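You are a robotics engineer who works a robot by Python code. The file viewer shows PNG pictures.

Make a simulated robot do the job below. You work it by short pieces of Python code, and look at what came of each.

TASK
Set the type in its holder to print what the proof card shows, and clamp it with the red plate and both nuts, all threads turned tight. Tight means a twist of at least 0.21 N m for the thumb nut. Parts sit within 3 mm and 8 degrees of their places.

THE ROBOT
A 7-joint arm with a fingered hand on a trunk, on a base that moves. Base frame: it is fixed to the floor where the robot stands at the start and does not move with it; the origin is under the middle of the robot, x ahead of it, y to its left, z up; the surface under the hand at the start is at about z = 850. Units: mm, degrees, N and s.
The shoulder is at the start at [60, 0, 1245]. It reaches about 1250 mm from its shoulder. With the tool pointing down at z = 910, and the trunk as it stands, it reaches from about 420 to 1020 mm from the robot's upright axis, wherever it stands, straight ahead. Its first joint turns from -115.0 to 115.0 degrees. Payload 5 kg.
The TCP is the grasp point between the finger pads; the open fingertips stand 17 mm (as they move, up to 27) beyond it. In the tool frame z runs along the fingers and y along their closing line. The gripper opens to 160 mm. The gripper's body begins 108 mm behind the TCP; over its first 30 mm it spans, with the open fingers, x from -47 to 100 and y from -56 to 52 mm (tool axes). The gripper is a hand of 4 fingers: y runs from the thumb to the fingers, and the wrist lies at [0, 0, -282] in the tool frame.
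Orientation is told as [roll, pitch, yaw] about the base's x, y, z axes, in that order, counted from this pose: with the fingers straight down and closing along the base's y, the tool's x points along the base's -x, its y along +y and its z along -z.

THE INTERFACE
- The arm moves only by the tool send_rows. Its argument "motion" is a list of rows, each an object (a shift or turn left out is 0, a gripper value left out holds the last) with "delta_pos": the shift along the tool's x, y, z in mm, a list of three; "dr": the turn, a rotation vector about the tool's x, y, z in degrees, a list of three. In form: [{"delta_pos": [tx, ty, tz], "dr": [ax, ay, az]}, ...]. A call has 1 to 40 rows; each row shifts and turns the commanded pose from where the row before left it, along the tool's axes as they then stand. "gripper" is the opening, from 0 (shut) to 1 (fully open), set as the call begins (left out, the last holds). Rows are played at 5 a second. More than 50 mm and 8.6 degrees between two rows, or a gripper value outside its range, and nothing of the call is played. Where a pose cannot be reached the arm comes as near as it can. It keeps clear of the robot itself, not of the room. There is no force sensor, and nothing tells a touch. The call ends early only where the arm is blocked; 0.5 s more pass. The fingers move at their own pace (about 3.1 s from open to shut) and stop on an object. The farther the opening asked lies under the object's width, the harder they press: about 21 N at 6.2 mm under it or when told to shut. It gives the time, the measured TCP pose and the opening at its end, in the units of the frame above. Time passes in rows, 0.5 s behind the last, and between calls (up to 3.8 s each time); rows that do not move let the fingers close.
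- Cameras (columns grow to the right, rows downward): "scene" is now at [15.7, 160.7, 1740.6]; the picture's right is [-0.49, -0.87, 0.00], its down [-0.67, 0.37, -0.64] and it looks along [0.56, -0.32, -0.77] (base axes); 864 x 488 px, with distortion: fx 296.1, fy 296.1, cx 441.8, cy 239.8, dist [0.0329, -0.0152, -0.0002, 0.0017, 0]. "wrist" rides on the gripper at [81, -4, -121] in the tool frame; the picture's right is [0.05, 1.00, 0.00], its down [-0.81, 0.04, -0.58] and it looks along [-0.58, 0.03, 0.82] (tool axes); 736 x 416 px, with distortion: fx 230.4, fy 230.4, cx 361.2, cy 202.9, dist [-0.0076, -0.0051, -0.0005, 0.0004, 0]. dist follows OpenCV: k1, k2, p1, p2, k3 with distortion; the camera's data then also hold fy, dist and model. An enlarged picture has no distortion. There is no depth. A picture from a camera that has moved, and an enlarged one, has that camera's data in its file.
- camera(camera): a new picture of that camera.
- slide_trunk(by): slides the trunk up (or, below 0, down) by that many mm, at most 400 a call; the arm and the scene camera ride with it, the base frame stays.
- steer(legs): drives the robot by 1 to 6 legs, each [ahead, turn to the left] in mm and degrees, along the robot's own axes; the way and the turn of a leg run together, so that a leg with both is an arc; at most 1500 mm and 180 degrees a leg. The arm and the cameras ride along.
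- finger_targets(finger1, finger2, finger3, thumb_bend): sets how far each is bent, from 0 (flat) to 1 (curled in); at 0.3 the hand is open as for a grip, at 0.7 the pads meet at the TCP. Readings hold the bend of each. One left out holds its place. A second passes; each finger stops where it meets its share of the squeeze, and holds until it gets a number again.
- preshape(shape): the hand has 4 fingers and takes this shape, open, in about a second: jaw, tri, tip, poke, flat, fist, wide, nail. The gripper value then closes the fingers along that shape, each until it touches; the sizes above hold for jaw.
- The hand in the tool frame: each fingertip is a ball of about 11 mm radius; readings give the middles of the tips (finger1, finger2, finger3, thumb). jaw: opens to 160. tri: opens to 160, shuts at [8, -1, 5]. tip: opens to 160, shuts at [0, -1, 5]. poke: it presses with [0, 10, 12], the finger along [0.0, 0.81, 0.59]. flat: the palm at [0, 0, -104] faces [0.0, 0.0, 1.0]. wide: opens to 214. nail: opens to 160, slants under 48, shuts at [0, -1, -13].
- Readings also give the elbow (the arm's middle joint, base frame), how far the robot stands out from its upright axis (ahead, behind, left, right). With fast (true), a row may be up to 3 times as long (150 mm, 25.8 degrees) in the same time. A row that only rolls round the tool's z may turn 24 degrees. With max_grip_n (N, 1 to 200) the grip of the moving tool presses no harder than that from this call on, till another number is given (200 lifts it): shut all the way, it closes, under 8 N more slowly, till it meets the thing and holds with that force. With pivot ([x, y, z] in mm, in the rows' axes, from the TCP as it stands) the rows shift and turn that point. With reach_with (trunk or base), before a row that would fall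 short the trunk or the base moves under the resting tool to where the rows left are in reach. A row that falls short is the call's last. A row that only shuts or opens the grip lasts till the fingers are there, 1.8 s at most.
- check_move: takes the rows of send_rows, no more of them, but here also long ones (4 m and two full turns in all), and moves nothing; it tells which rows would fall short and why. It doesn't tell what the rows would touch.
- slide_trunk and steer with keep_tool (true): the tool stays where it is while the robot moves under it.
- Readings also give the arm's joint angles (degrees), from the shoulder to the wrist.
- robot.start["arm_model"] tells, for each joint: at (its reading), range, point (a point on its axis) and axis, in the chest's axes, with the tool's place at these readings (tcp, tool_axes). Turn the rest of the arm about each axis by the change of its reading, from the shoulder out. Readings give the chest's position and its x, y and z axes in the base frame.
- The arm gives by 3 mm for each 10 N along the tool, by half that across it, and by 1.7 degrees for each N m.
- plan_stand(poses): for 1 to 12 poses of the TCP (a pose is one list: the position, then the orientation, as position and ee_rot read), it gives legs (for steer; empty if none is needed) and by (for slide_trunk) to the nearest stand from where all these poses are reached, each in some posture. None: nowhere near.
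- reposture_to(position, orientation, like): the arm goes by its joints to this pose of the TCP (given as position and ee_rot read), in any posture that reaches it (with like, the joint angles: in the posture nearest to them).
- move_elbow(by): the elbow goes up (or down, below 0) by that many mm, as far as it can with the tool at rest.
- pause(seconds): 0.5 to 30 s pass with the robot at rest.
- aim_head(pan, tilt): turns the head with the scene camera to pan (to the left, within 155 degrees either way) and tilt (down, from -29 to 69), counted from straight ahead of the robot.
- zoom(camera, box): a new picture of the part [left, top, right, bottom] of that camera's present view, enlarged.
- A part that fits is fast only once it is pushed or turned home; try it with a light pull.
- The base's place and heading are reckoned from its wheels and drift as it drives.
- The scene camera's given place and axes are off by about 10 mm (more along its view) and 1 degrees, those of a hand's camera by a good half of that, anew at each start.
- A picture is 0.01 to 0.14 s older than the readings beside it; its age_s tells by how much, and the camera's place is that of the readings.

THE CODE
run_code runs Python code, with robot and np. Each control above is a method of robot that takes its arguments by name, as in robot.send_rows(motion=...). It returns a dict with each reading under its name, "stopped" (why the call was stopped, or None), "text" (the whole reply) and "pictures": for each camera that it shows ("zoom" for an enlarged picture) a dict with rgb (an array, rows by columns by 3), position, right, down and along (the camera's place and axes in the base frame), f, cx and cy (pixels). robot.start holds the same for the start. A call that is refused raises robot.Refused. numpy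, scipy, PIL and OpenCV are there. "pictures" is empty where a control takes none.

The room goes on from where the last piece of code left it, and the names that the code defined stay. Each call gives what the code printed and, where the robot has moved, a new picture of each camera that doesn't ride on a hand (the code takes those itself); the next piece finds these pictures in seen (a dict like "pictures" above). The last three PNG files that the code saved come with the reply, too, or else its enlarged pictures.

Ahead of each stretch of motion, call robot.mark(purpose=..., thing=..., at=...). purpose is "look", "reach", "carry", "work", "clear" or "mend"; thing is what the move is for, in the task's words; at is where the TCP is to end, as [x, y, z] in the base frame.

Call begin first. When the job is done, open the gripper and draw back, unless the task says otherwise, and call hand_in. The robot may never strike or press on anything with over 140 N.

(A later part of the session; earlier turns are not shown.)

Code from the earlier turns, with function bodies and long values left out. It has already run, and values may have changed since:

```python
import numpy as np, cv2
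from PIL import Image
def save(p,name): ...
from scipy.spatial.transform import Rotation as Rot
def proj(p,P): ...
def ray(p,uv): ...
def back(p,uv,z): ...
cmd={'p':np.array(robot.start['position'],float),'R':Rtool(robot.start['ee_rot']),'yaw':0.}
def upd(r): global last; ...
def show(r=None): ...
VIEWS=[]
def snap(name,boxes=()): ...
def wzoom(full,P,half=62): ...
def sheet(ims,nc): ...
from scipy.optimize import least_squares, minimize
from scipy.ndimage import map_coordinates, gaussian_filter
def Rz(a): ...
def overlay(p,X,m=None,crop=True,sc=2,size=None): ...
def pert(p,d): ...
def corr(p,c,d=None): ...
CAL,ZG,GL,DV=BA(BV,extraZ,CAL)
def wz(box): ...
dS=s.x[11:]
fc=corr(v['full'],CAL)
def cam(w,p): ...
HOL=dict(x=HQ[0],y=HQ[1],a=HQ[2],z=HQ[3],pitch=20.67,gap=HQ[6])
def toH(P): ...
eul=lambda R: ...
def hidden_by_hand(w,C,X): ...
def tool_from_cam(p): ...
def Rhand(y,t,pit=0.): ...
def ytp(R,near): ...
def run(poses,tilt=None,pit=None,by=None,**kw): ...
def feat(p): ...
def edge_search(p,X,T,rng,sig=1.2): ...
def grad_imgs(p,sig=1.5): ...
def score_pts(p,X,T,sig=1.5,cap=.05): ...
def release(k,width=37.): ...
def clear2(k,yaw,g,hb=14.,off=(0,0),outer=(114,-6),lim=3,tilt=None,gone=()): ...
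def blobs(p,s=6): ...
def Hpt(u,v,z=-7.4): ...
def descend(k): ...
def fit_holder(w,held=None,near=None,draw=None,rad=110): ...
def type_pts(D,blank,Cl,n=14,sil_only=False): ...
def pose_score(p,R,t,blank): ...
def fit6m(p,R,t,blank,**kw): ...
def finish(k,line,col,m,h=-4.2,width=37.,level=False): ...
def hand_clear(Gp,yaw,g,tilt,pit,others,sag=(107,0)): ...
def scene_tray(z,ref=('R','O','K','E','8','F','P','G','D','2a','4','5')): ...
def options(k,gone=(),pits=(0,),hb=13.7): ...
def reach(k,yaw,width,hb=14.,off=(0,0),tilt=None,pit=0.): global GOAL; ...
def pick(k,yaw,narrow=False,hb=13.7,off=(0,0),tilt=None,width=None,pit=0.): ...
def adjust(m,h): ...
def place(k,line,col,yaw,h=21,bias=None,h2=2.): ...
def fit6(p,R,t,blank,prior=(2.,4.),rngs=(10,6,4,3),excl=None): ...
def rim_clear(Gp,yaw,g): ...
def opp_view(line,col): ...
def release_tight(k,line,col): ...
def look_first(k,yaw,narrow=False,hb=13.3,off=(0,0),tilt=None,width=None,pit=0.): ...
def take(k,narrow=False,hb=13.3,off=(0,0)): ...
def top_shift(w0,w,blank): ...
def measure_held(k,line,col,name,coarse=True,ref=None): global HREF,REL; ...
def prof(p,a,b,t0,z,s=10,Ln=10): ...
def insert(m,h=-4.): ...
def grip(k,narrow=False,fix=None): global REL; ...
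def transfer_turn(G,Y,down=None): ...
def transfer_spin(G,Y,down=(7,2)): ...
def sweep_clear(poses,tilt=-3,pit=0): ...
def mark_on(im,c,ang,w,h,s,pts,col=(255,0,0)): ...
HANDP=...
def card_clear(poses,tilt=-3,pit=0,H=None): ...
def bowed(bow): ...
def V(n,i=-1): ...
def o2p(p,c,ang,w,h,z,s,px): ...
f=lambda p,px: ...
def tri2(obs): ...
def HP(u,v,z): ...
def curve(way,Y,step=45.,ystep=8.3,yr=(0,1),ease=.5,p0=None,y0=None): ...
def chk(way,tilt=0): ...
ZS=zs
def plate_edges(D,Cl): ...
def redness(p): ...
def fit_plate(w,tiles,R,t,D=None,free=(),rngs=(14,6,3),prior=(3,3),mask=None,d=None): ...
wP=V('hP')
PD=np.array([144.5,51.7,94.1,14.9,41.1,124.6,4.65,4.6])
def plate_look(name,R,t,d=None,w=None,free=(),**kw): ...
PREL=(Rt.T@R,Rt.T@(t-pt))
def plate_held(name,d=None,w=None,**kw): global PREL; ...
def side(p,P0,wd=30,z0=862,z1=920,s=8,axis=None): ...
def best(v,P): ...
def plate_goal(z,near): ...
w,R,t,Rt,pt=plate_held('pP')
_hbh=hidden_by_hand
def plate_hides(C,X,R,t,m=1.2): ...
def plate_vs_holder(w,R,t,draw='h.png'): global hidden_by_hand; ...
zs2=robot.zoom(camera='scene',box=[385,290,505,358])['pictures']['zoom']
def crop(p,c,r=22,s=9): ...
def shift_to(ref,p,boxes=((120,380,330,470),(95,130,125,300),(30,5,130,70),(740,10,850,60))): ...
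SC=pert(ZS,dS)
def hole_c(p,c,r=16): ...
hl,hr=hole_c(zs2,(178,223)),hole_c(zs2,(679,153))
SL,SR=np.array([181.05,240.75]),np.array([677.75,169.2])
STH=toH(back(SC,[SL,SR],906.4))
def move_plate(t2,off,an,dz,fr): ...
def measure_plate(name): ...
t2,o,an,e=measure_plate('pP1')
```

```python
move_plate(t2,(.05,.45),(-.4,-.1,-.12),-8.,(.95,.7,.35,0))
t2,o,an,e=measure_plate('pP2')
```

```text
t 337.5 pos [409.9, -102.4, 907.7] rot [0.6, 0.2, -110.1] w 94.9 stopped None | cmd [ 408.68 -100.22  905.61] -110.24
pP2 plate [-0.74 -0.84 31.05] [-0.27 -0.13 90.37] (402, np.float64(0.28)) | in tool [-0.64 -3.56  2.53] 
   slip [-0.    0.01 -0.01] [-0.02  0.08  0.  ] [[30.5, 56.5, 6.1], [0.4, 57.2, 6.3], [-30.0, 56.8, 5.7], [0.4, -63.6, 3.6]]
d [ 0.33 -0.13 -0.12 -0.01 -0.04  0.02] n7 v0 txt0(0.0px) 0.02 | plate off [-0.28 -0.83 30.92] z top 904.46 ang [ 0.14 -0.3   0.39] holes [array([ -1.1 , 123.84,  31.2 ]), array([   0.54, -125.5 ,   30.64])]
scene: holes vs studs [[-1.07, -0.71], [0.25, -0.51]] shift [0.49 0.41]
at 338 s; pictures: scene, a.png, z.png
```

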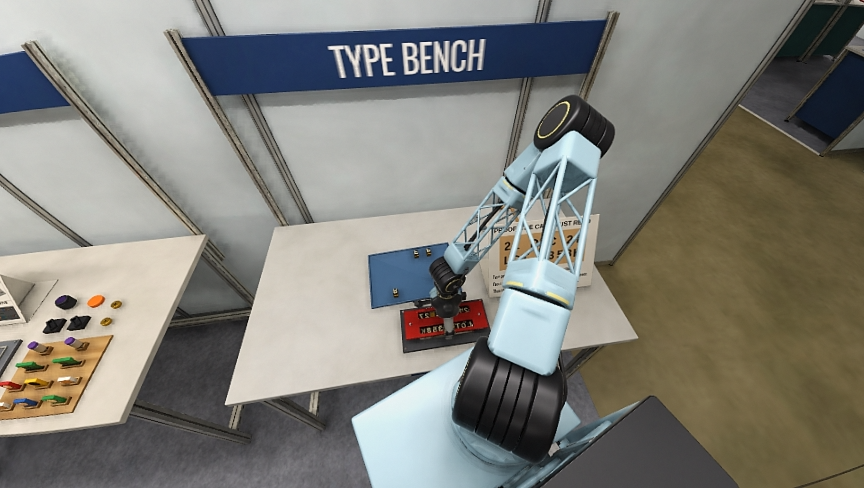

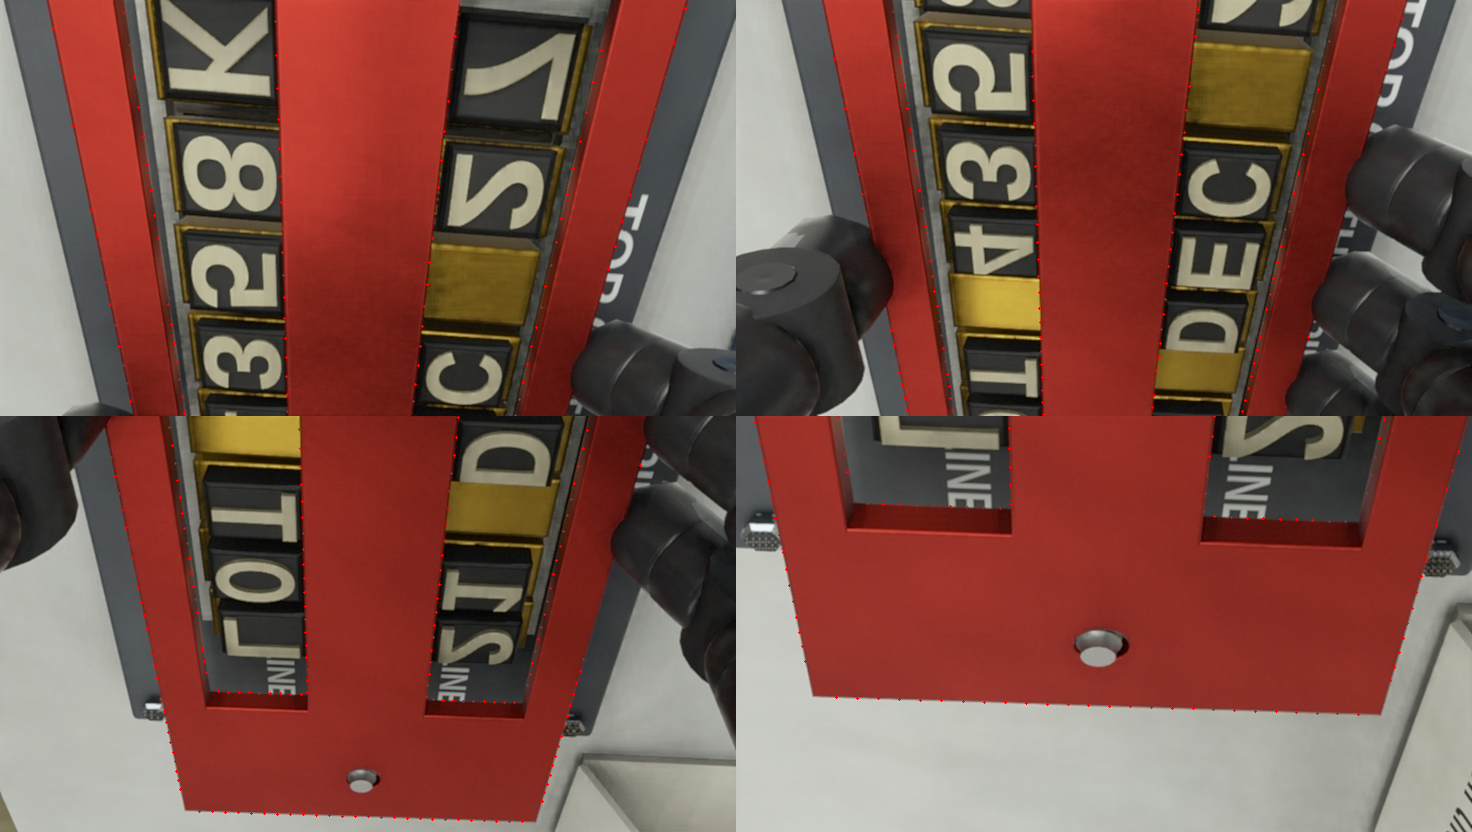

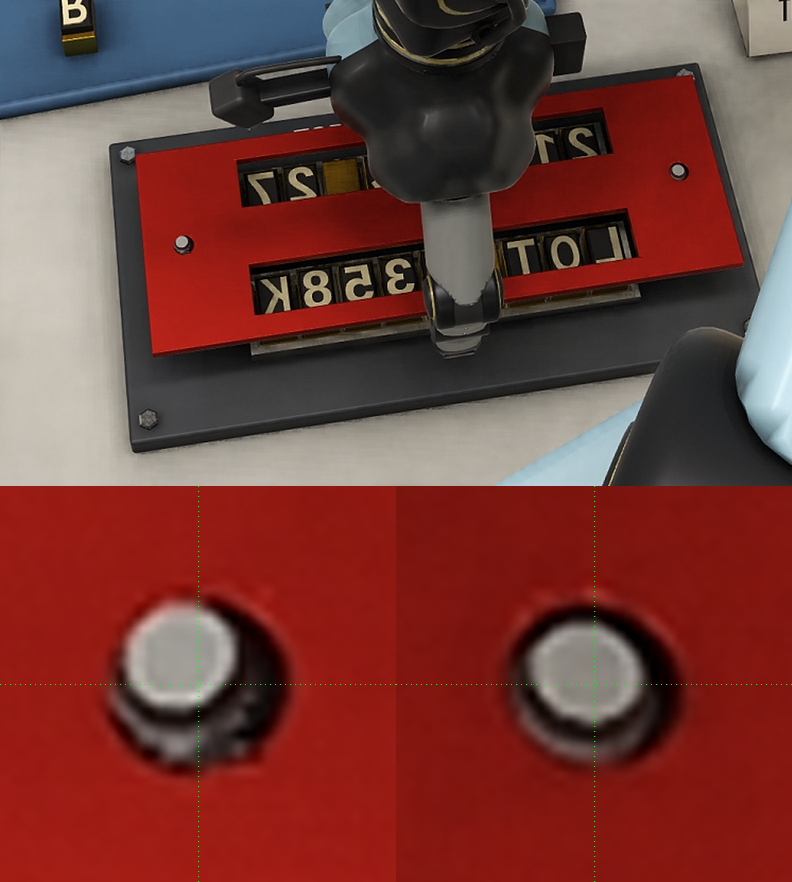

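```python
move_plate(t2,(-.25,-.3),(0,-.2,.15),-16.4,(.85,.62,.4,.2,.07,0))
t2,o,an,e=measure_plate('pP3')
```

```text
t 339.1 pos [410.8, -101.4, 890.7] rot [0.2, 0.2, -110.6] w 94.9 stopped None | cmd [ 409.03 -100.03  889.21] -110.39
pP3 plate [-0.25  1.41 15.3 ] [-0.02  0.01 89.93] (373, np.float64(0.27)) | in tool [-0.35 -3.59  2.16] 
   slip [ 0.29 -0.02 -0.37] [-0.26 -0.13 -0.03] [[30.5, 56.5, 6.1], [0.4, 57.2, 6.3], [-30.0, 56.8, 5.7], [0.4, -63.6, 3.6]]
Traceback (most recent call last):
  File "code137", line 11, in plate_vs_holder
    try: d,n,eh=fit_holder(w,draw=draw)
                ~~~~~~~~~~^^^^^^^^^^^^^
  File "code54", line 47, in fit_holder
    d=least_squares(lambda d:np.r_[rob(f(d),rng/6)*1.5,rob(ft(d),3.),d[:3]/.7,d[3:]/.13],d).x
      ~~~~~~~~~~~~~^^^^^^^^^^^^^^^^^^^^^^^^^^^^^^^^^^^^^^^^^^^^^^^^^^^^^^^^^^^^^^^^^^^^^^^^
  File "code54", line 47, in <lambda>
    d=least_squares(lambda d:np.r_[rob(f(d),rng/6)*1.5,rob(ft(d),3.),d[:3]/.7,d[3:]/.13],d).x
                                       ~^^^
  File "code54", line 45, in <lambda>
    f=lambda d:np.concatenate([((proj(corr(p,CAL,d),Xo)-m)*nn).sum(1)/1.5 for p,Xo,m,nn in obs if len(Xo)])
               ~~~~~~~~~~~~~~^^^^^^^^^^^^^^^^^^^^^^^^^^^^^^^^^^^^^^^^^^^^^^^^^^^^^^^^^^^^^^^^^^^^^^^^^^^^^^
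ValueError: need at least one array to concatenate
at 339 s; pictures: scene, a.png
```

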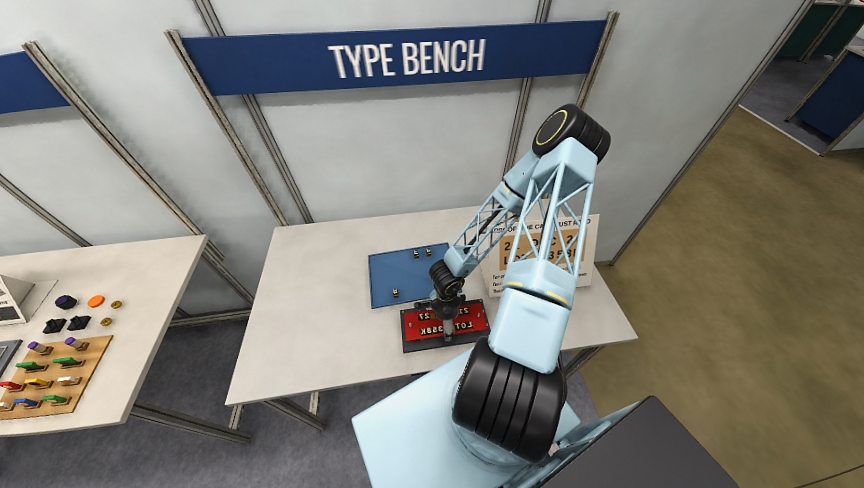

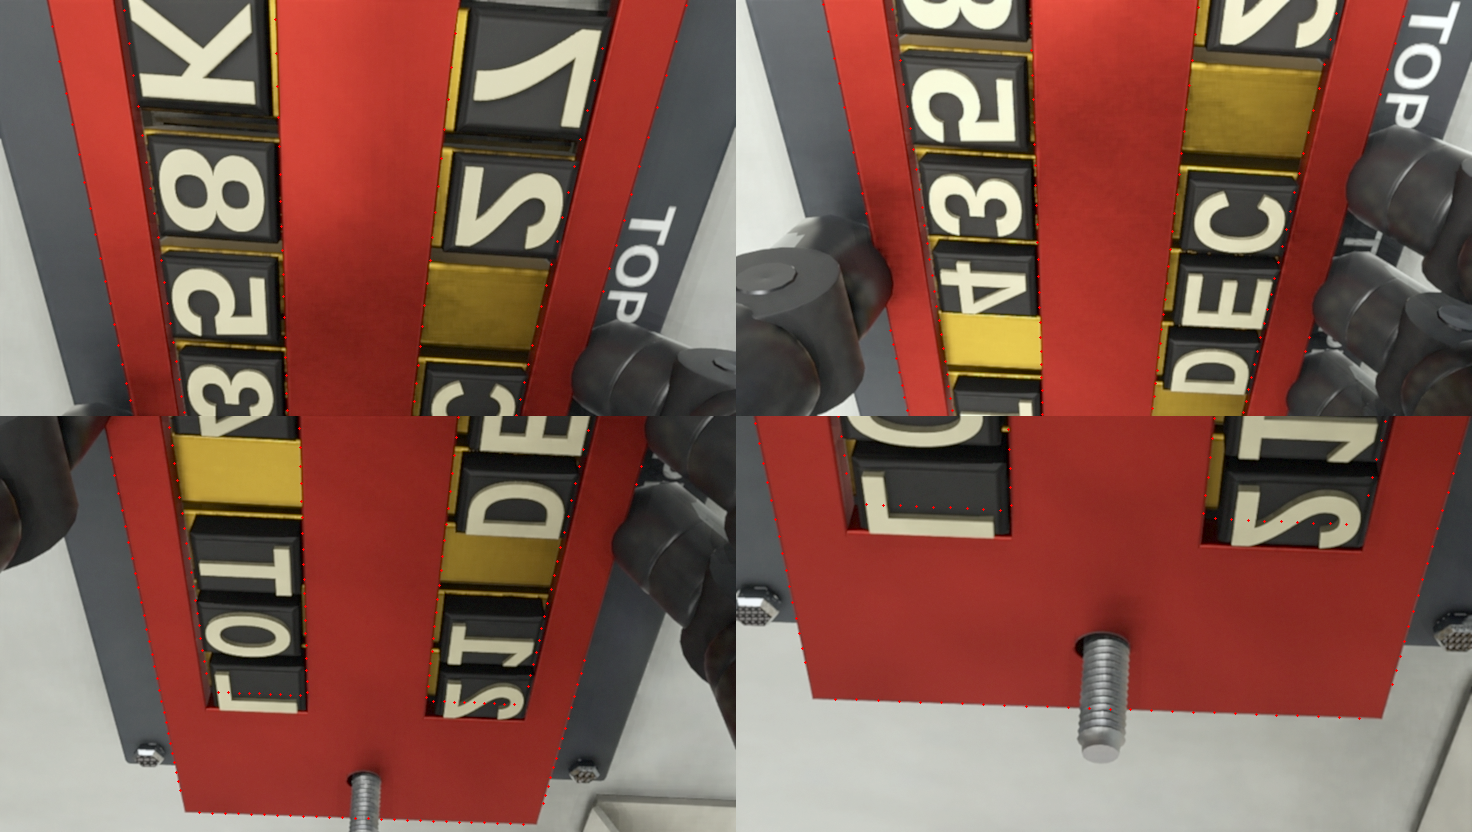

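```python
print(last['joint angles'],last["joints allow a turn about the tool's z of"],last['elbow'])
w=VIEWS[-1];zz=wzoom(corr(w['full'],CAL),HP(0,-124.6,897),36)
Image.fromarray(np.hstack([zz['rgb'][:,200:540],cv2.resize(side(corr(zz,CAL),HP(0,-124.6,900),30,882,912,14),(416,416))])).save('a.png')
NA,NB=np.array([803.9,-509.3]),np.array([730.6,-499.5]);print(toH(np.r_[NA,0]),toH(np.r_[NB,0]))
for Y in(-20,-110,-200):
  for Ye in (-20,40,70):
    print(Y,Ye,chk([(HP(0,0,940),-110),(HP(250,-20,960),(Y-110)/2),(HP(441,-260,930),Y),(HP(441,-260,860),Y),(HP(441,-260,930),Y),(HP(250,0,960),(Y+Ye)/2),(HP(0,124.6,930),Ye),(HP(0,124.6,910),Ye)]).split('\n')[0])
```

```text
[53.1, 68.0, 34.7, 137.9, 58.7, -37.8, -70.5] [230.0, -280.0] [367.3, -367.6, 1551.1]
[[ 513.12 -242.92 -873.53]] [[ 441.04 -259.47 -873.53]]
-20 -20 every row is in reach
-20 40 every row is in reach
-20 70 every row is in reach
-110 -20 every row is in reach
-110 40 every row is in reach
-110 70 every row is in reach
-200 -20 every row is in reach
-200 40 every row is in reach
-200 70 every row is in reach
at 339 s; pictures: scene, a.png
```

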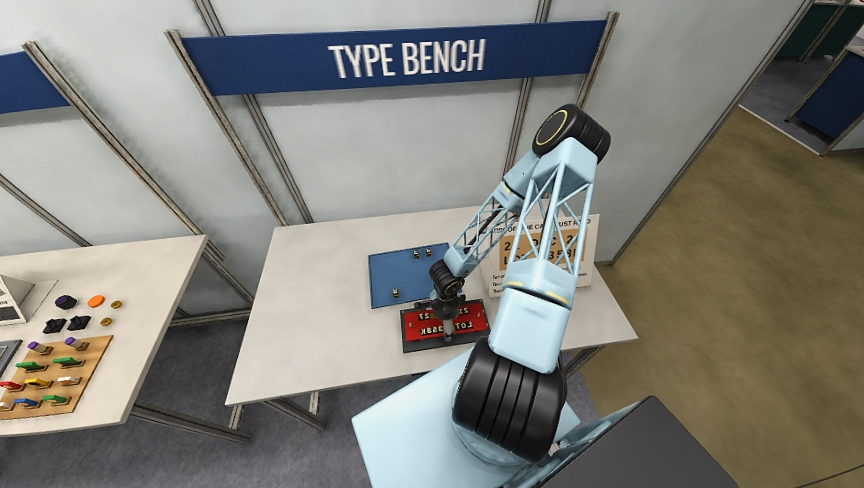

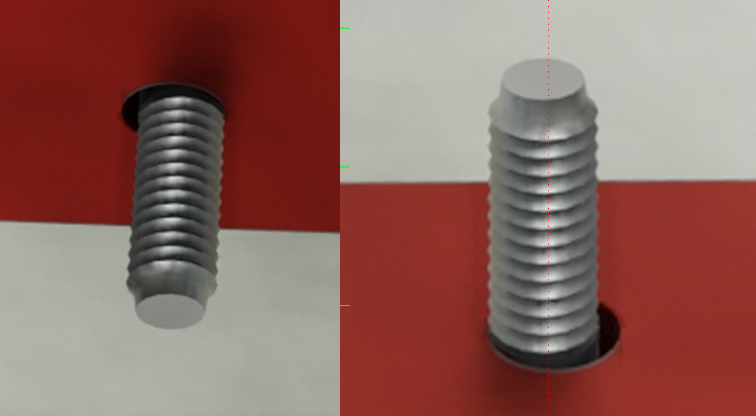

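```python
Y=-20.5
ps0=[(cmd['p'].copy(),cmd['yaw']),(cmd['p']+[0,0,10],cmd['yaw']),(cmd['p']+[0,0,30],cmd['yaw'])]
ps=curve([HP(25,0,945),HP(250,-20,975),HP(410,-130,970),HP(441,-259.5,935)],Y,step=49,ease=.35,p0=ps0[-1][0],yr=(0,.9))
HJ=[([s*30,75,6],12) for s in(-1,1)]+[([s*30,95,-50],14) for s in(-1,1)]+[([0,-75,4],14),([0,-95,-50],18)]+HANDP[8:13]
print(len(ps),card_clear(ps,0,0,HJ));assert card_clear(ps,0,0,HJ)[0]>30
robot.mark(purpose="clear",thing="red plate",at=ps0[-1][0].tolist())
run(ps0+ps[:1],gripper=122/160)
robot.mark(purpose="reach",thing="nut",at=[*NB,860.])
run(ps[1:],0,0,by=(0,8))
upd(robot.preshape(shape='nail'));show();print(last['fingertips'],last['joint angles'],last["joints allow a turn about the tool's z of"])
w=snap('hN');fc=corr(w['full'],CAL);w['z']=[wzoom(fc,np.r_[NB,862],61),wzoom(fc,np.r_[NA,862],61)]
zs3=robot.zoom(camera='scene',box=[385,290,505,358])['pictures']['zoom'];save(zs3,'z.png')
Image.fromarray(sheet([w['full']['rgb'],w['z'][0]['rgb'],w['z'][1]['rgb']],2)).save('a.png')
```

```text
17 (55.8, [0, -95, -50], array([ 602., -303., 1025.]), -55)
t 348.1 pos [732.3, -501.1, 937.0] rot [0.0, 0.1, -20.7] w 159.2 stopped None | cmd [ 730.55 -499.51  935.  ] -20.5
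Traceback (most recent call last):
  File "code143", line 10, in <module>
    upd(robot.preshape(shape='nail'));show();print(last['fingertips'],last['joint angles'],last["joints allow a turn about the tool's z of"])
                                                                                           ~~~~^^^^^^^^^^^^^^^^^^^^^^^^^^^^^^^^^^^^^^^^^^^^^
KeyError: "joints allow a turn about the tool's z of"
at 348 s; pictures: scene
```

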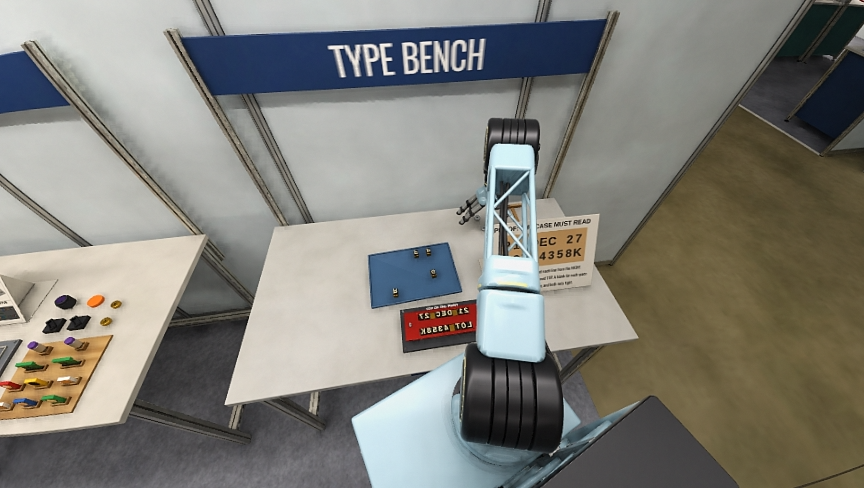

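```python
print(last['text'])
w=snap('hN');fc=corr(w['full'],CAL);w['z']=[wzoom(fc,np.r_[NB,862],61),wzoom(fc,np.r_[NA,862],61)]
zs3=robot.zoom(camera='scene',box=[385,290,505,358])['pictures']['zoom'];save(zs3,'z.png')
Image.fromarray(sheet([w['full']['rgb'],w['z'][0]['rgb'],w['z'][1]['rgb']],2)).save('a.png')
```

```text
clock: 348.1
position: [732.3, -501.1, 937.0]
ee_rot: [0.0, 0.1, -20.7]
grip_width: 159.2
shape: nail
bend: [0.05, 0.3, 0.05, 0.3]
fingertips: [[30.4, 121.7, -13.3], [0.3, 89.5, 6.7], [-29.8, 120.5, -11.6], [-0.3, -90.1, 5.0]]
joint angles: [35.8, 70.9, -1.6, 64.7, 2.0, 44.5, -107.2]
elbow: [454.0, -285.0, 1516.7]
trunk travel left (down, up): [-750.0, 240.0]
robot x, y, heading: [0.4, 3.9, -0.0]
stands out: [819.0, 310.0, 350.0, 606.0]
chest position: [0.6, -0.6, 1394.8]
chest axes: [[1.0, 0.0, -0.0001], [0.0, 1.0, 0.0002], [0.0001, -0.0002, 1.0]]
head pan, tilt: [-29.3, 49.9]
at 348 s; pictures: z.png, a.png
```

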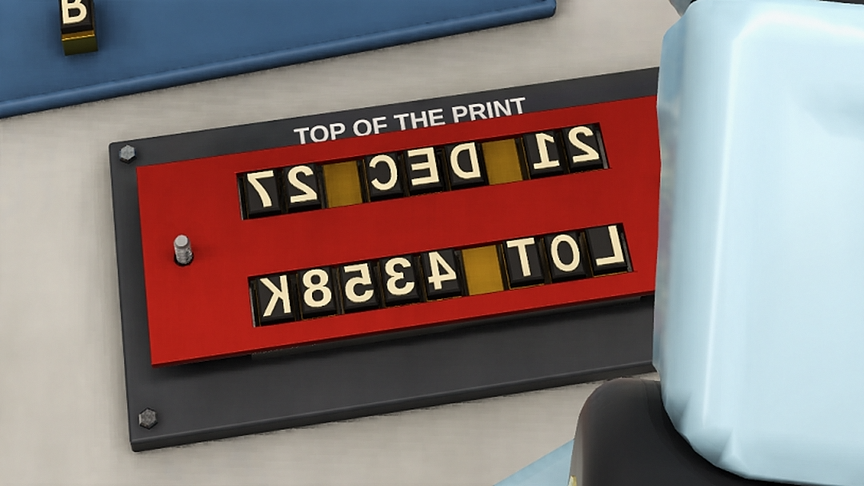

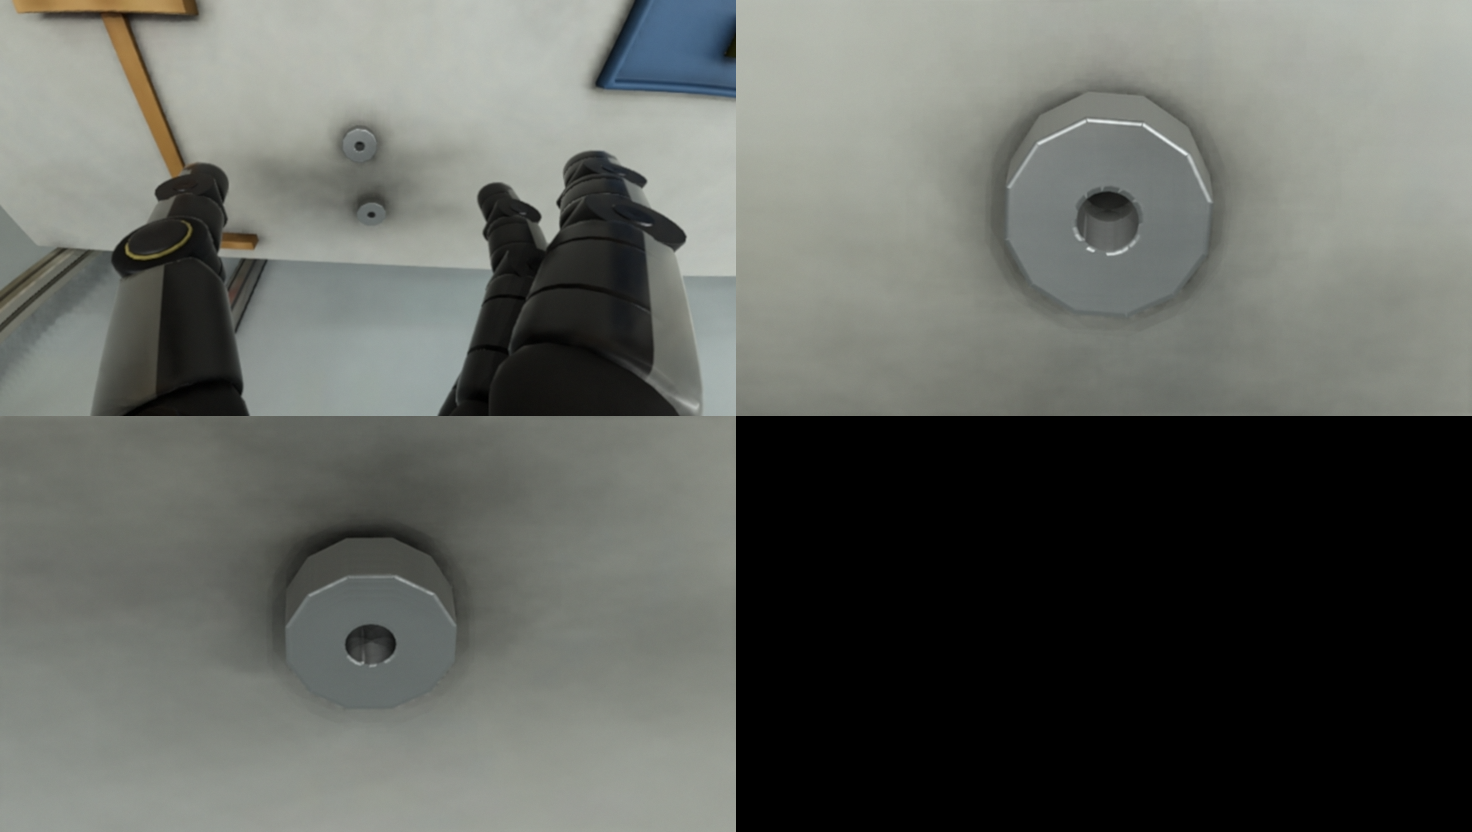

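```python
ND=np.array([14.75,12.,4.3])
def nut_edges(D,Cl,hole=True):
    r,H,hr=D;X=[];T=[];a=np.radians(15+30*np.arange(13));Vx=np.c_[r*np.cos(a),r*np.sin(a),0*a]
    for i in range(12):
        n=(Vx[i]+Vx[i+1]);n/=np.linalg.norm(n);tt=(Vx[i+1]-Vx[i]);tt/=np.linalg.norm(tt);vis=(Cl-Vx[i])@n>8
        for f in(.2,.4,.6,.8):
            P=Vx[i]+(Vx[i+1]-Vx[i])*f;X.append(P-n*(.25 if vis else .05)+[0,0,-.15]);T.append(tt)
            if vis: X.append(P-[0,0,H]);T.append(tt)
    if hole:
        for b in np.radians(np.arange(0,360,15)): X.append([hr*np.cos(b),hr*np.sin(b),0]);T.append([-np.sin(b),np.cos(b),0])
    return np.array(X),np.array(T)
def grad_search(p,Xw,Tw,rng,sig=1.2):
    if '_g' not in p: p['_g']=gaussian_filter((p['rgb'].mean(2)/255.)**.7,sig)
    u=proj(p,Xw);t=proj(p,Xw+Tw*.3)-u;t/=np.linalg.norm(t,axis=1)[:,None];nn=np.c_[-t[:,1],t[:,0]];s=np.arange(-rng-1,rng+1.01,.5);pr=0
    for o in(-2,0,2):
        Q=u[:,None]+nn[:,None]*s[None,:,None]+o*t[:,None];pr=pr+map_coordinates(p['_g'],[Q[...,1],Q[...,0]],order=1,mode='nearest')/3
    g=abs(pr[:,4:]-pr[:,:-4]);ss=s[2:-2];gw=g*np.exp(-(ss/rng)**2*.5);j=gw.argmax(1);k=np.arange(len(j));good=(j>0)&(j<len(ss)-1)&(g[k,j]>.012)&(u[:,0]>4)&(u[:,0]<p['rgb'].shape[1]-4)&(u[:,1]>4)&(u[:,1]<p['rgb'].shape[0]-4);j=np.clip(j,1,len(ss)-2)
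    a,b,c=g[k,j-1],g[k,j],g[k,j+1];off=ss[j]+.5*np.clip(.5*(a-c)/np.minimum(a-2*b+c,-1e-9),-1,1);return u+nn*off[:,None],nn,good
def fit_nut(p,R,t,free=(),rngs=(16,8,4,3),prior=(3,3,3,.01,.01,10),mask=None,hole=True):
    D=ND.copy();free=list(free);Cl=R.T@(p['position']-t);x=np.r_[np.zeros(6),D[free]]
    def un(x):
        DD=D.copy();DD[free]=x[6:];return Rot.from_rotvec(x[3:6],degrees=True).as_matrix()@R,t+x[:3],DD
    for rng in rngs:
        R_,t_,DD=un(x);X,T=nut_edges(DD,Cl,hole);Xw=X@R_.T+t_;m_,nn,good=grad_search(p,Xw,T@R_.T,rng)
        if mask is not None: good&=mask(Xw)
        def f(x):
            R_,t_,DD=un(x);return ((proj(p,nut_edges(DD,Cl,hole)[0]@R_.T+t_)-m_)*nn).sum(1)[good]
        x=least_squares(lambda x:np.r_[f(x)/1.5,x[:6]/np.array(prior),(x[6:]-D[free])/2],x,loss='cauchy',f_scale=max(rng/6,.6)).x
    R_,t_,DD=un(x);e=f(x);return R_,t_,DD,(int(good.sum()),np.median(abs(e)).round(2)),overlay(p,(nut_edges(DD,Cl,hole)[0]@R_.T+t_)[good],sc=1)
ims=[]
for nm,p,c,pr in(('B',w['z'][0],NB,1),('A',w['z'][1],NA,1),('A',wP['z'][2],NA,0),('B',wP['z'][3],NB,0)):
    p=corr(p,CAL);R,t,DD,e,im=fit_nut(p,Rz(-20.5),np.r_[c,866.],free=[0,1,2],prior=(3,3,.01,.01,.01,10));print(nm,t,eul(R)[2].round(1),DD,e);ims.append(im)
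Image.fromarray(sheet(ims,2)).save('a.png')
```

```text
B [ 730.65 -498.75  866.  ] -21.3 [14.77 11.51  4.37] (92, np.float64(0.56))
A [ 804.87 -508.99  866.  ] -16.1 [15.28 10.81  4.32] (84, np.float64(0.2))
A [ 803.88 -509.22  866.  ] -16.2 [14.65 11.48  4.68] (91, np.float64(0.45))
B [ 730.63 -499.14  866.  ] -21.7 [14.58 11.61  4.7 ] (92, np.float64(0.4))
at 348 s; pictures: a.png
```

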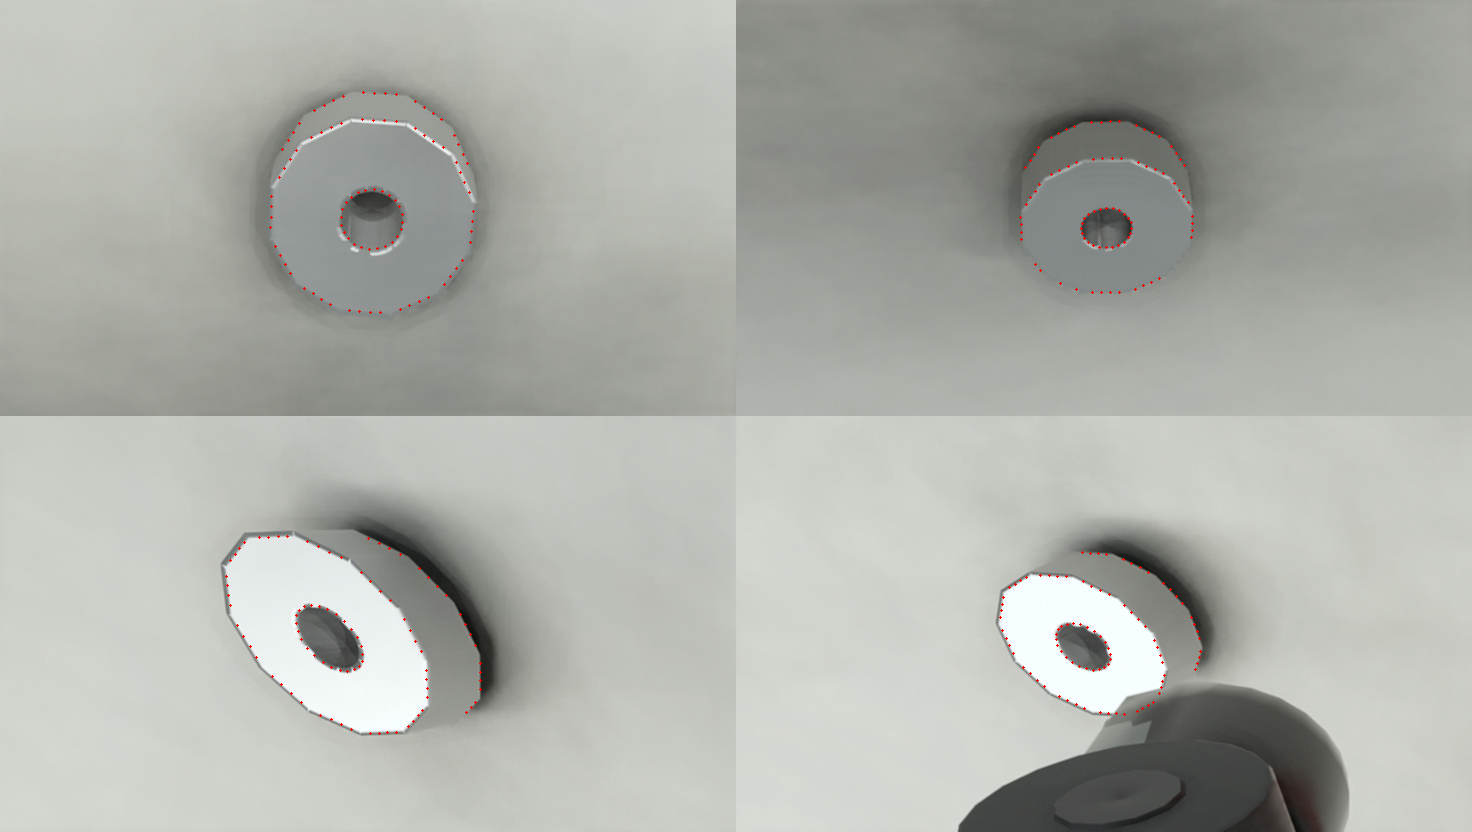

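```python
ND=np.array([14.9,11.5,4.4]);ZTB=854.2
NUT={'B':(Rz(-21.4),np.array([730.65,-498.9,865.7])),'A':(Rz(-16.1),np.array([804.2,-509.1,865.7]))}
Rt,pt=tool_from_cam(corr(w['full'],CAL));print(pt,ytp(Rt,-20));Y=cmd['yaw']+(-21.4-ytp(Rt,-20)[0])
G=cmd['p']+(np.r_[NUT['B'][1][:2],888.]-Rhand(Y,0)@[0,-1,0]-pt)
run([(G+[0,0,h],Y) for h in(44,39,33,27,21,15,10,6,3,1,0)],gripper=39/160);show();print(last['fingertips'],last['bend'])
def nut_look(name,R,t,half=62,w=None,**kw):
    w=w or snap(name);fc=corr(w['full'],CAL);w['zF']=wzoom(fc,t-[0,0,4],half);p=corr(w['zF'],CAL)
    R,t,DD,e,im=fit_nut(p,R,t,**kw);Rt,pt=tool_from_cam(p);w['im']=im;Image.fromarray(im).save('g.png')
    print(name,'nut',t,eul(R),e,'| in tool',Rt.T@(t-pt),'tool',pt);return w,R,t,Rt,pt
w,R,t,Rt,pt=nut_look('hN2',*NUT['B'],half=90,prior=(3,3,.7,.01,.01,5));save(w['full'],'b.png')
```

```text
[ 732.25 -500.7   937.08] (np.float64(-20.609167833797272), np.float64(-0.017473462711516324), np.float64(0.044315631923163686))
t 350.9 pos [730.6, -499.0, 888.2] rot [0.0, 0.1, -21.0] w 42.7 stopped None | cmd [ 729.32 -496.79  885.92] -21.29
[[30.4, 122.8, -14.3], [-0.6, 27.6, -11.8], [-29.7, 122.5, -13.8], [-0.6, -36.0, -11.8]] [0.03, 0.66, 0.03, 0.5]
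hN2 nut [ 729.81 -499.58  868.28] [ -0.    -0.   -21.52] (91, np.float64(0.42)) | in tool [-0.01 -0.33 19.74] tool [ 729.98 -499.28  888.01]
at 351 s; pictures: scene, g.png, b.png
```

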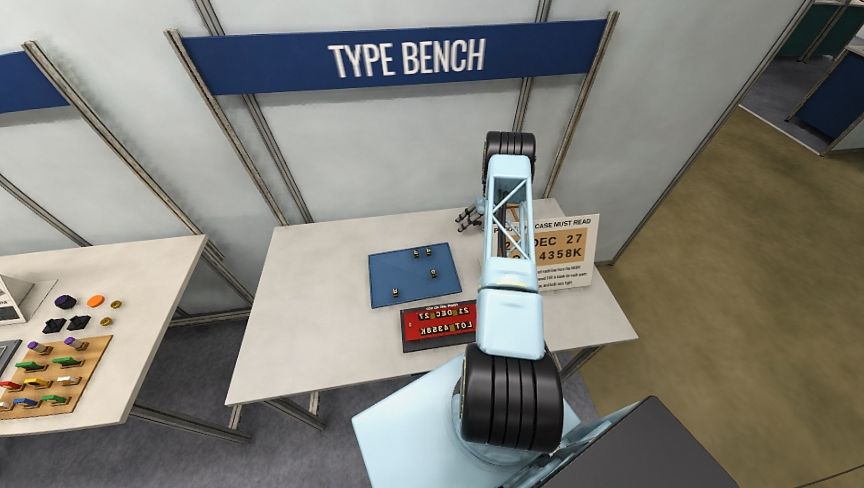

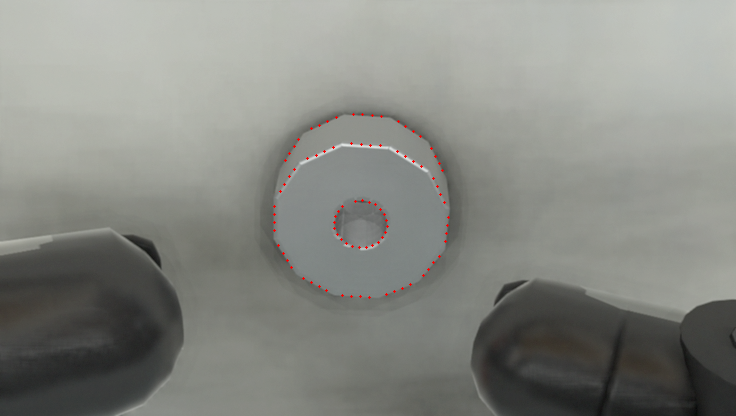

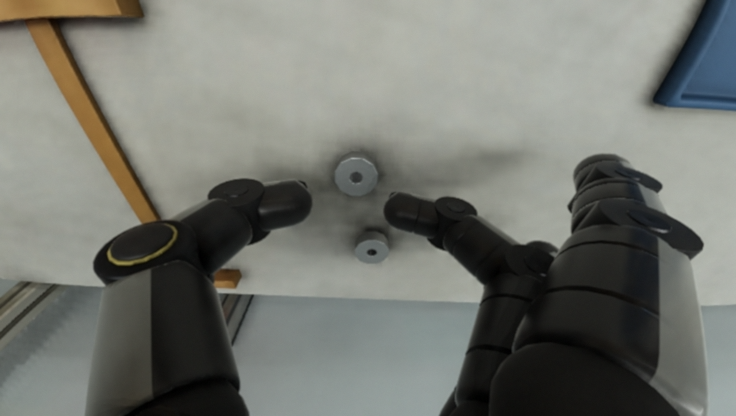

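```python
r=robot.camera(camera='wrist');print({k:r[k] for k in r if k in('fingertips','grip_width','clock')})
fc=corr(r['pictures']['wrist'],CAL);za=wz([262,165,342,210]);zb=wz([372,175,452,220])
Image.fromarray(np.hstack([(255*(z['rgb']/255.)**.55).astype(np.uint8) for z in(za,zb)])).save('a.png')
ND=np.array([15.1,11.5,4.45])
```

```text
{}
at 351 s; pictures: a.png
```

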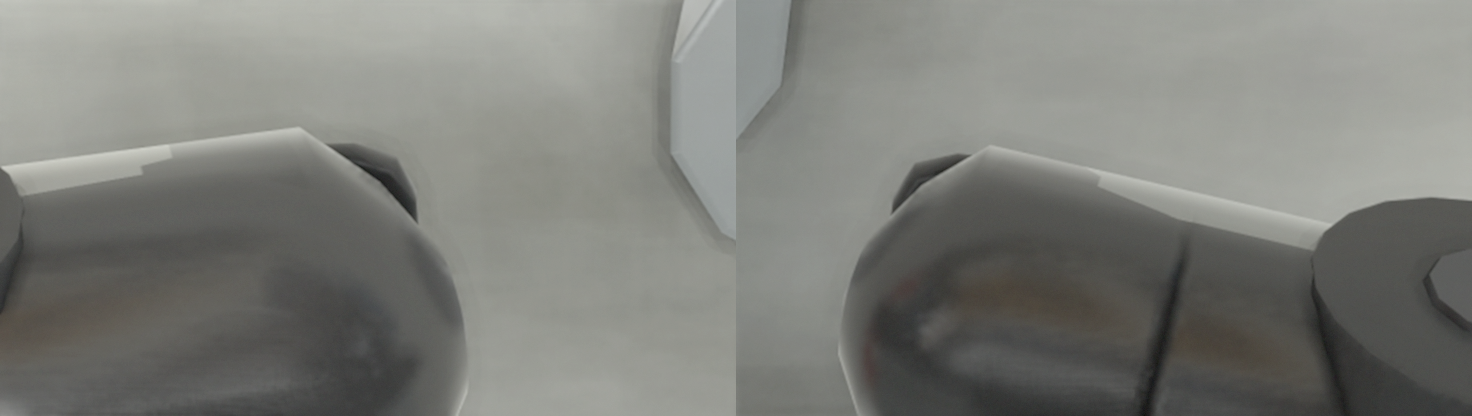

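```python
Rt,pt=tool_from_cam(corr(za,CAL))
def tray(p,uv,x):
    q=corr(p,CAL);C=Rt.T@(q['position']-pt);v=ray(q,[uv])[0]@Rt;return C+v*(x-C[0])/v[0]
for nm,p,uv in(('thumb nail inner',za,[417,210]),('thumb nail top',za,[352,143]),('thumb ball',za,[468,370]),('fing nail inner',zb,[156,210]),('fing nail top',zb,[222,153]),('fing ball',zb,[103,350])):
    print(nm,[tray(p,uv,x).round(1).tolist() for x in(0,4,8)])
```

```text
thumb nail inner [[0.0, -30.0, 3.9], [4.0, -28.4, -2.5], [8.0, -26.9, -8.9]]
thumb nail top [[0.0, -36.1, 12.1], [4.0, -34.2, 5.3], [8.0, -32.4, -1.4]]
thumb ball [[0.0, -23.4, -13.8], [4.0, -22.2, -19.2], [8.0, -21.1, -24.6]]
fing nail inner [[0.0, 19.9, -2.2], [4.0, 18.8, -8.2], [8.0, 17.7, -14.3]]
fing nail top [[0.0, 25.1, 5.3], [4.0, 23.7, -1.2], [8.0, 22.4, -7.6]]
fing ball [[0.0, 15.3, -17.5], [4.0, 14.5, -22.7], [8.0, 13.6, -27.9]]
at 351 s; pictures: none, as the robot has not moved
```

```python
w,R,t,Rt,pt=nut_look('hN2',*NUT['B'],half=90,w=V('hN2'),prior=(3,3,.7,.01,.01,5));loc=Rt.T@(t-pt)
G=cmd['p']+Rt@[loc[0],loc[1]+3.7,0]-[0,0,33.6];Y=cmd['yaw']-.3
run([(G+[0,0,h],Y) for h in(25,15,7,3,1,0)]);show();print(last['fingertips'],last['bend'])
w,R,t,Rt,pt=nut_look('gN',R,t,half=100,prior=(3,3,1.5,.01,.01,5))
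```

```text
hN2 nut [ 730.74 -499.94  866.46] [ -0.    -0.   -21.48] (91, np.float64(0.35)) | in tool [-1.01 -0.33 21.56] tool [ 729.98 -499.28  888.01]
t 352.6 pos [733.7, -496.1, 856.0] rot [-0.1, -0.4, -21.6] w 39.1 stopped None | cmd [ 731.47 -494.    852.31] -21.59
[[30.4, 124.6, -15.6], [0.5, 30.6, -12.5], [-30.8, 124.8, -14.9], [0.4, -31.9, -14.1]] [0.02, 0.65, 0.01, 0.5]
gN nut [ 730.75 -498.68  866.44] [  0.    -0.   -21.53] (92, np.float64(0.34)) | in tool [  0.55  -3.38 -11.37] tool [ 732.57 -495.77  855.08]
at 353 s; pictures: scene, g.png
```

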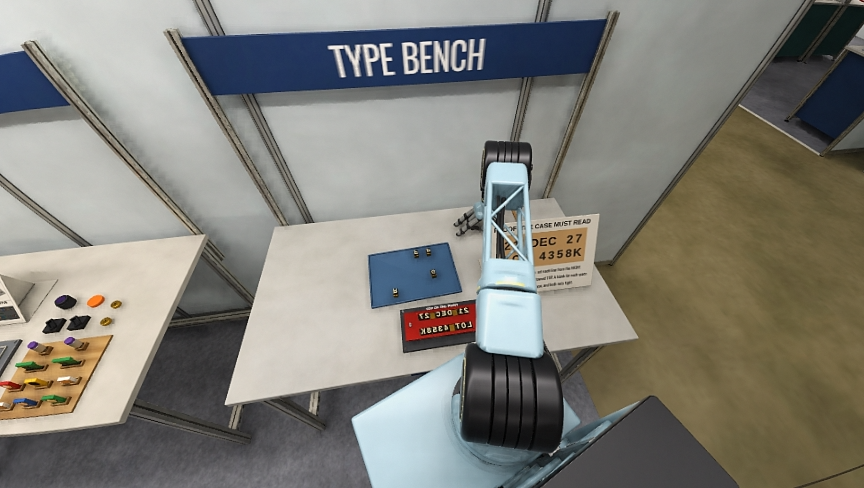

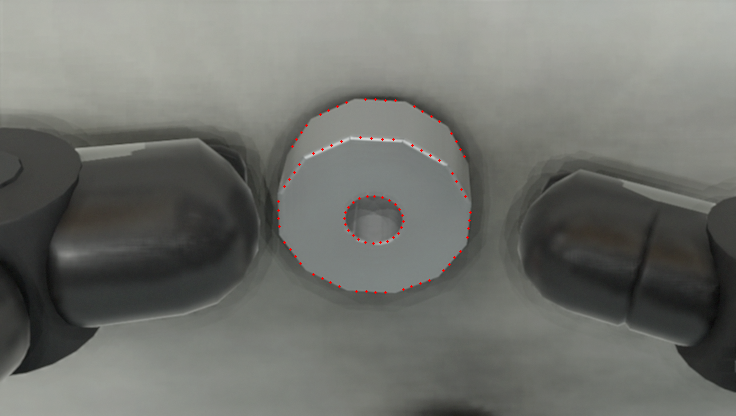

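```python
run([(cmd['p'],cmd['yaw'])],gripper=0.,max_grip_n=5);show();print(last['fingertips'],last['bend'])
w,R,t,Rt,pt=nut_look('cN',R,t+Rt@[0,3,0],half=100,prior=(3,3,1.5,1,1,5),rngs=(22,12,6,3))
```

```text
t 354.1 pos [733.8, -496.0, 855.9] rot [-0.1, -0.4, -21.6] w 24.4 stopped None | cmd [ 731.47 -494.    852.31] -21.59
[[29.2, 112.1, -4.1], [0.4, 21.6, -12.2], [-30.1, 112.3, -5.9], [-1.0, -27.5, -14.8]] [0.12, 0.7, 0.12, 0.53]
cN nut [ 730.97 -497.53  866.65] [  1.02  -0.21 -21.17] (85, np.float64(0.31)) | in tool [  0.79  -2.42 -11.69] tool [ 732.67 -495.59  854.97]
at 354 s; pictures: scene, g.png
```

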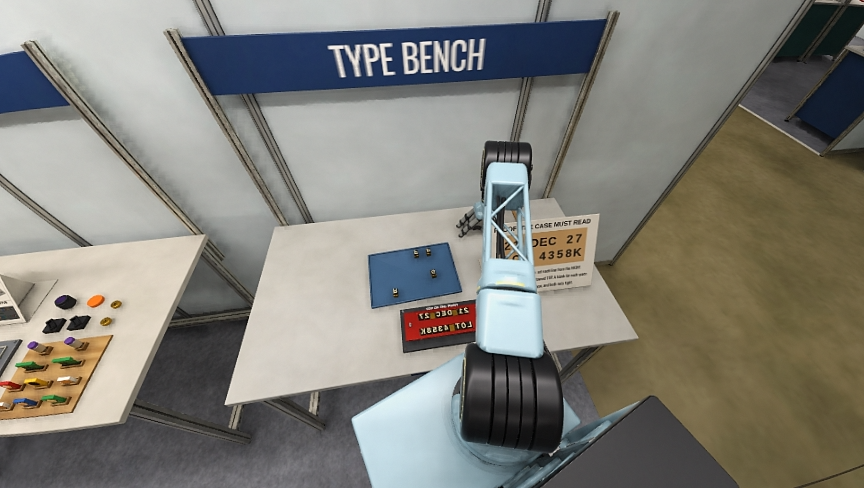

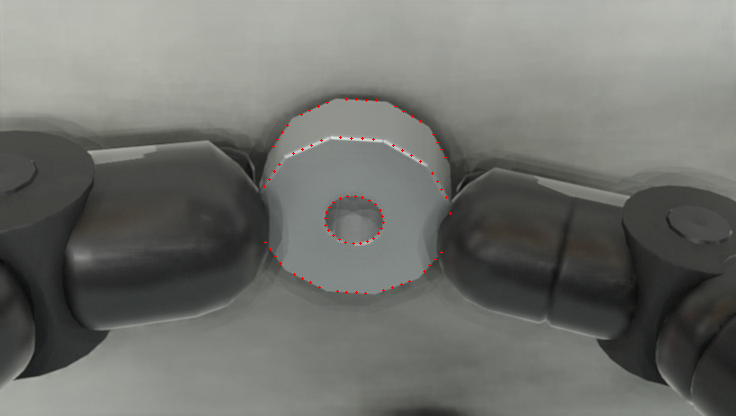

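```python
NREL=(Rt.T@R,Rt.T@(t-pt))
def nut_held(name,half=100,prior=(2,2,2,4,4,5),rngs=(22,12,6,3),w=None):
    global NREL
    w=w or snap(name);Rt,pt=tool_from_cam(corr(w['full'],CAL));old=NREL
    w,R,t,Rt,pt=nut_look(name,Rt@NREL[0],pt+Rt@NREL[1],half=half,w=w,prior=prior,rngs=rngs);NREL=(Rt.T@R,Rt.T@(t-pt))
    print('   slip',NREL[1]-old[1],Rot.from_matrix(NREL[0]@old[0].T).as_rotvec(degrees=True),last['fingertips']);return w,R,t,Rt,pt
robot.mark(purpose="carry",thing="nut",at=HP(0,124.6,905).tolist())
G=cmd['p'].copy();run([(G+[0,0,h],cmd['yaw']) for h in(4,10,17)]);show()
w,R,t,Rt,pt=nut_held('lN')
```

```text
t 355.2 pos [733.1, -497.2, 872.7] rot [-0.1, -0.4, -21.6] w 24.4 stopped None | cmd [ 731.47 -494.    869.31] -21.59
lN nut [ 730.85 -499.02  883.18] [  2.1    1.17 -20.68] (82, np.float64(0.58)) | in tool [  0.73  -2.5  -11.61] tool [ 732.49 -497.01  871.57]
   slip [-0.06 -0.08  0.07] [-1.19  1.32 -0.58] [[29.8, 101.6, 1.3], [0.4, 21.6, -12.2], [-30.3, 100.7, 2.2], [0.4, -27.8, -12.7]]
at 355 s; pictures: scene, g.png
```

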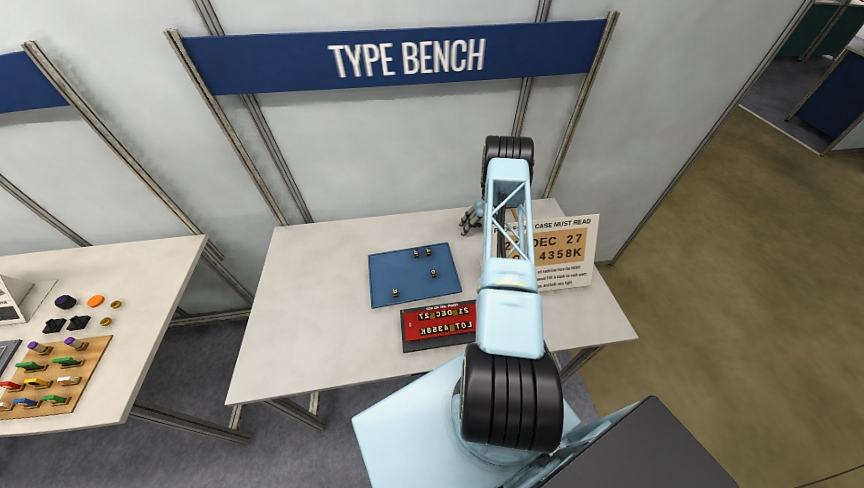

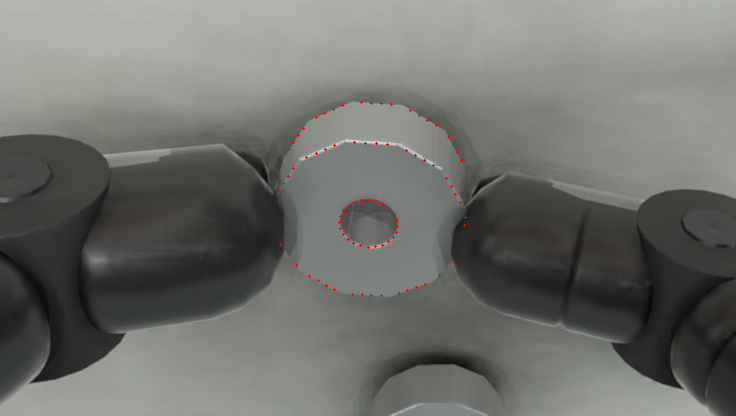

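```python
upd(robot.pause(seconds=2));a0=w['im']
w,R,t,Rt,pt=nut_held('lN2');Image.fromarray(np.hstack([a0,w['im']])).save('g.png')
A_,B_=V('lN')['zF']['rgb'],w['zF']['rgb'];print(shift_to({'rgb':A_},{'rgb':B_},boxes=((310,130,430,280),(130,140,280,330),(455,170,600,330))))
```

```text
lN2 nut [ 730.81 -498.93  883.13] [  2.2    1.17 -20.55] (82, np.float64(0.56)) | in tool [  0.73  -2.52 -11.58] tool [ 732.46 -496.9   871.54]
   slip [-0.   -0.03  0.03] [-0.11 -0.02 -0.13] [[29.9, 101.7, 1.5], [0.4, 21.6, -12.2], [-30.3, 100.7, 2.2], [0.4, -27.8, -12.7]]
[[ 0.05 -0.  ]
 [ 0.09  0.02]
 [ 0.09 -0.  ]]
at 357 s; pictures: scene, g.png
```

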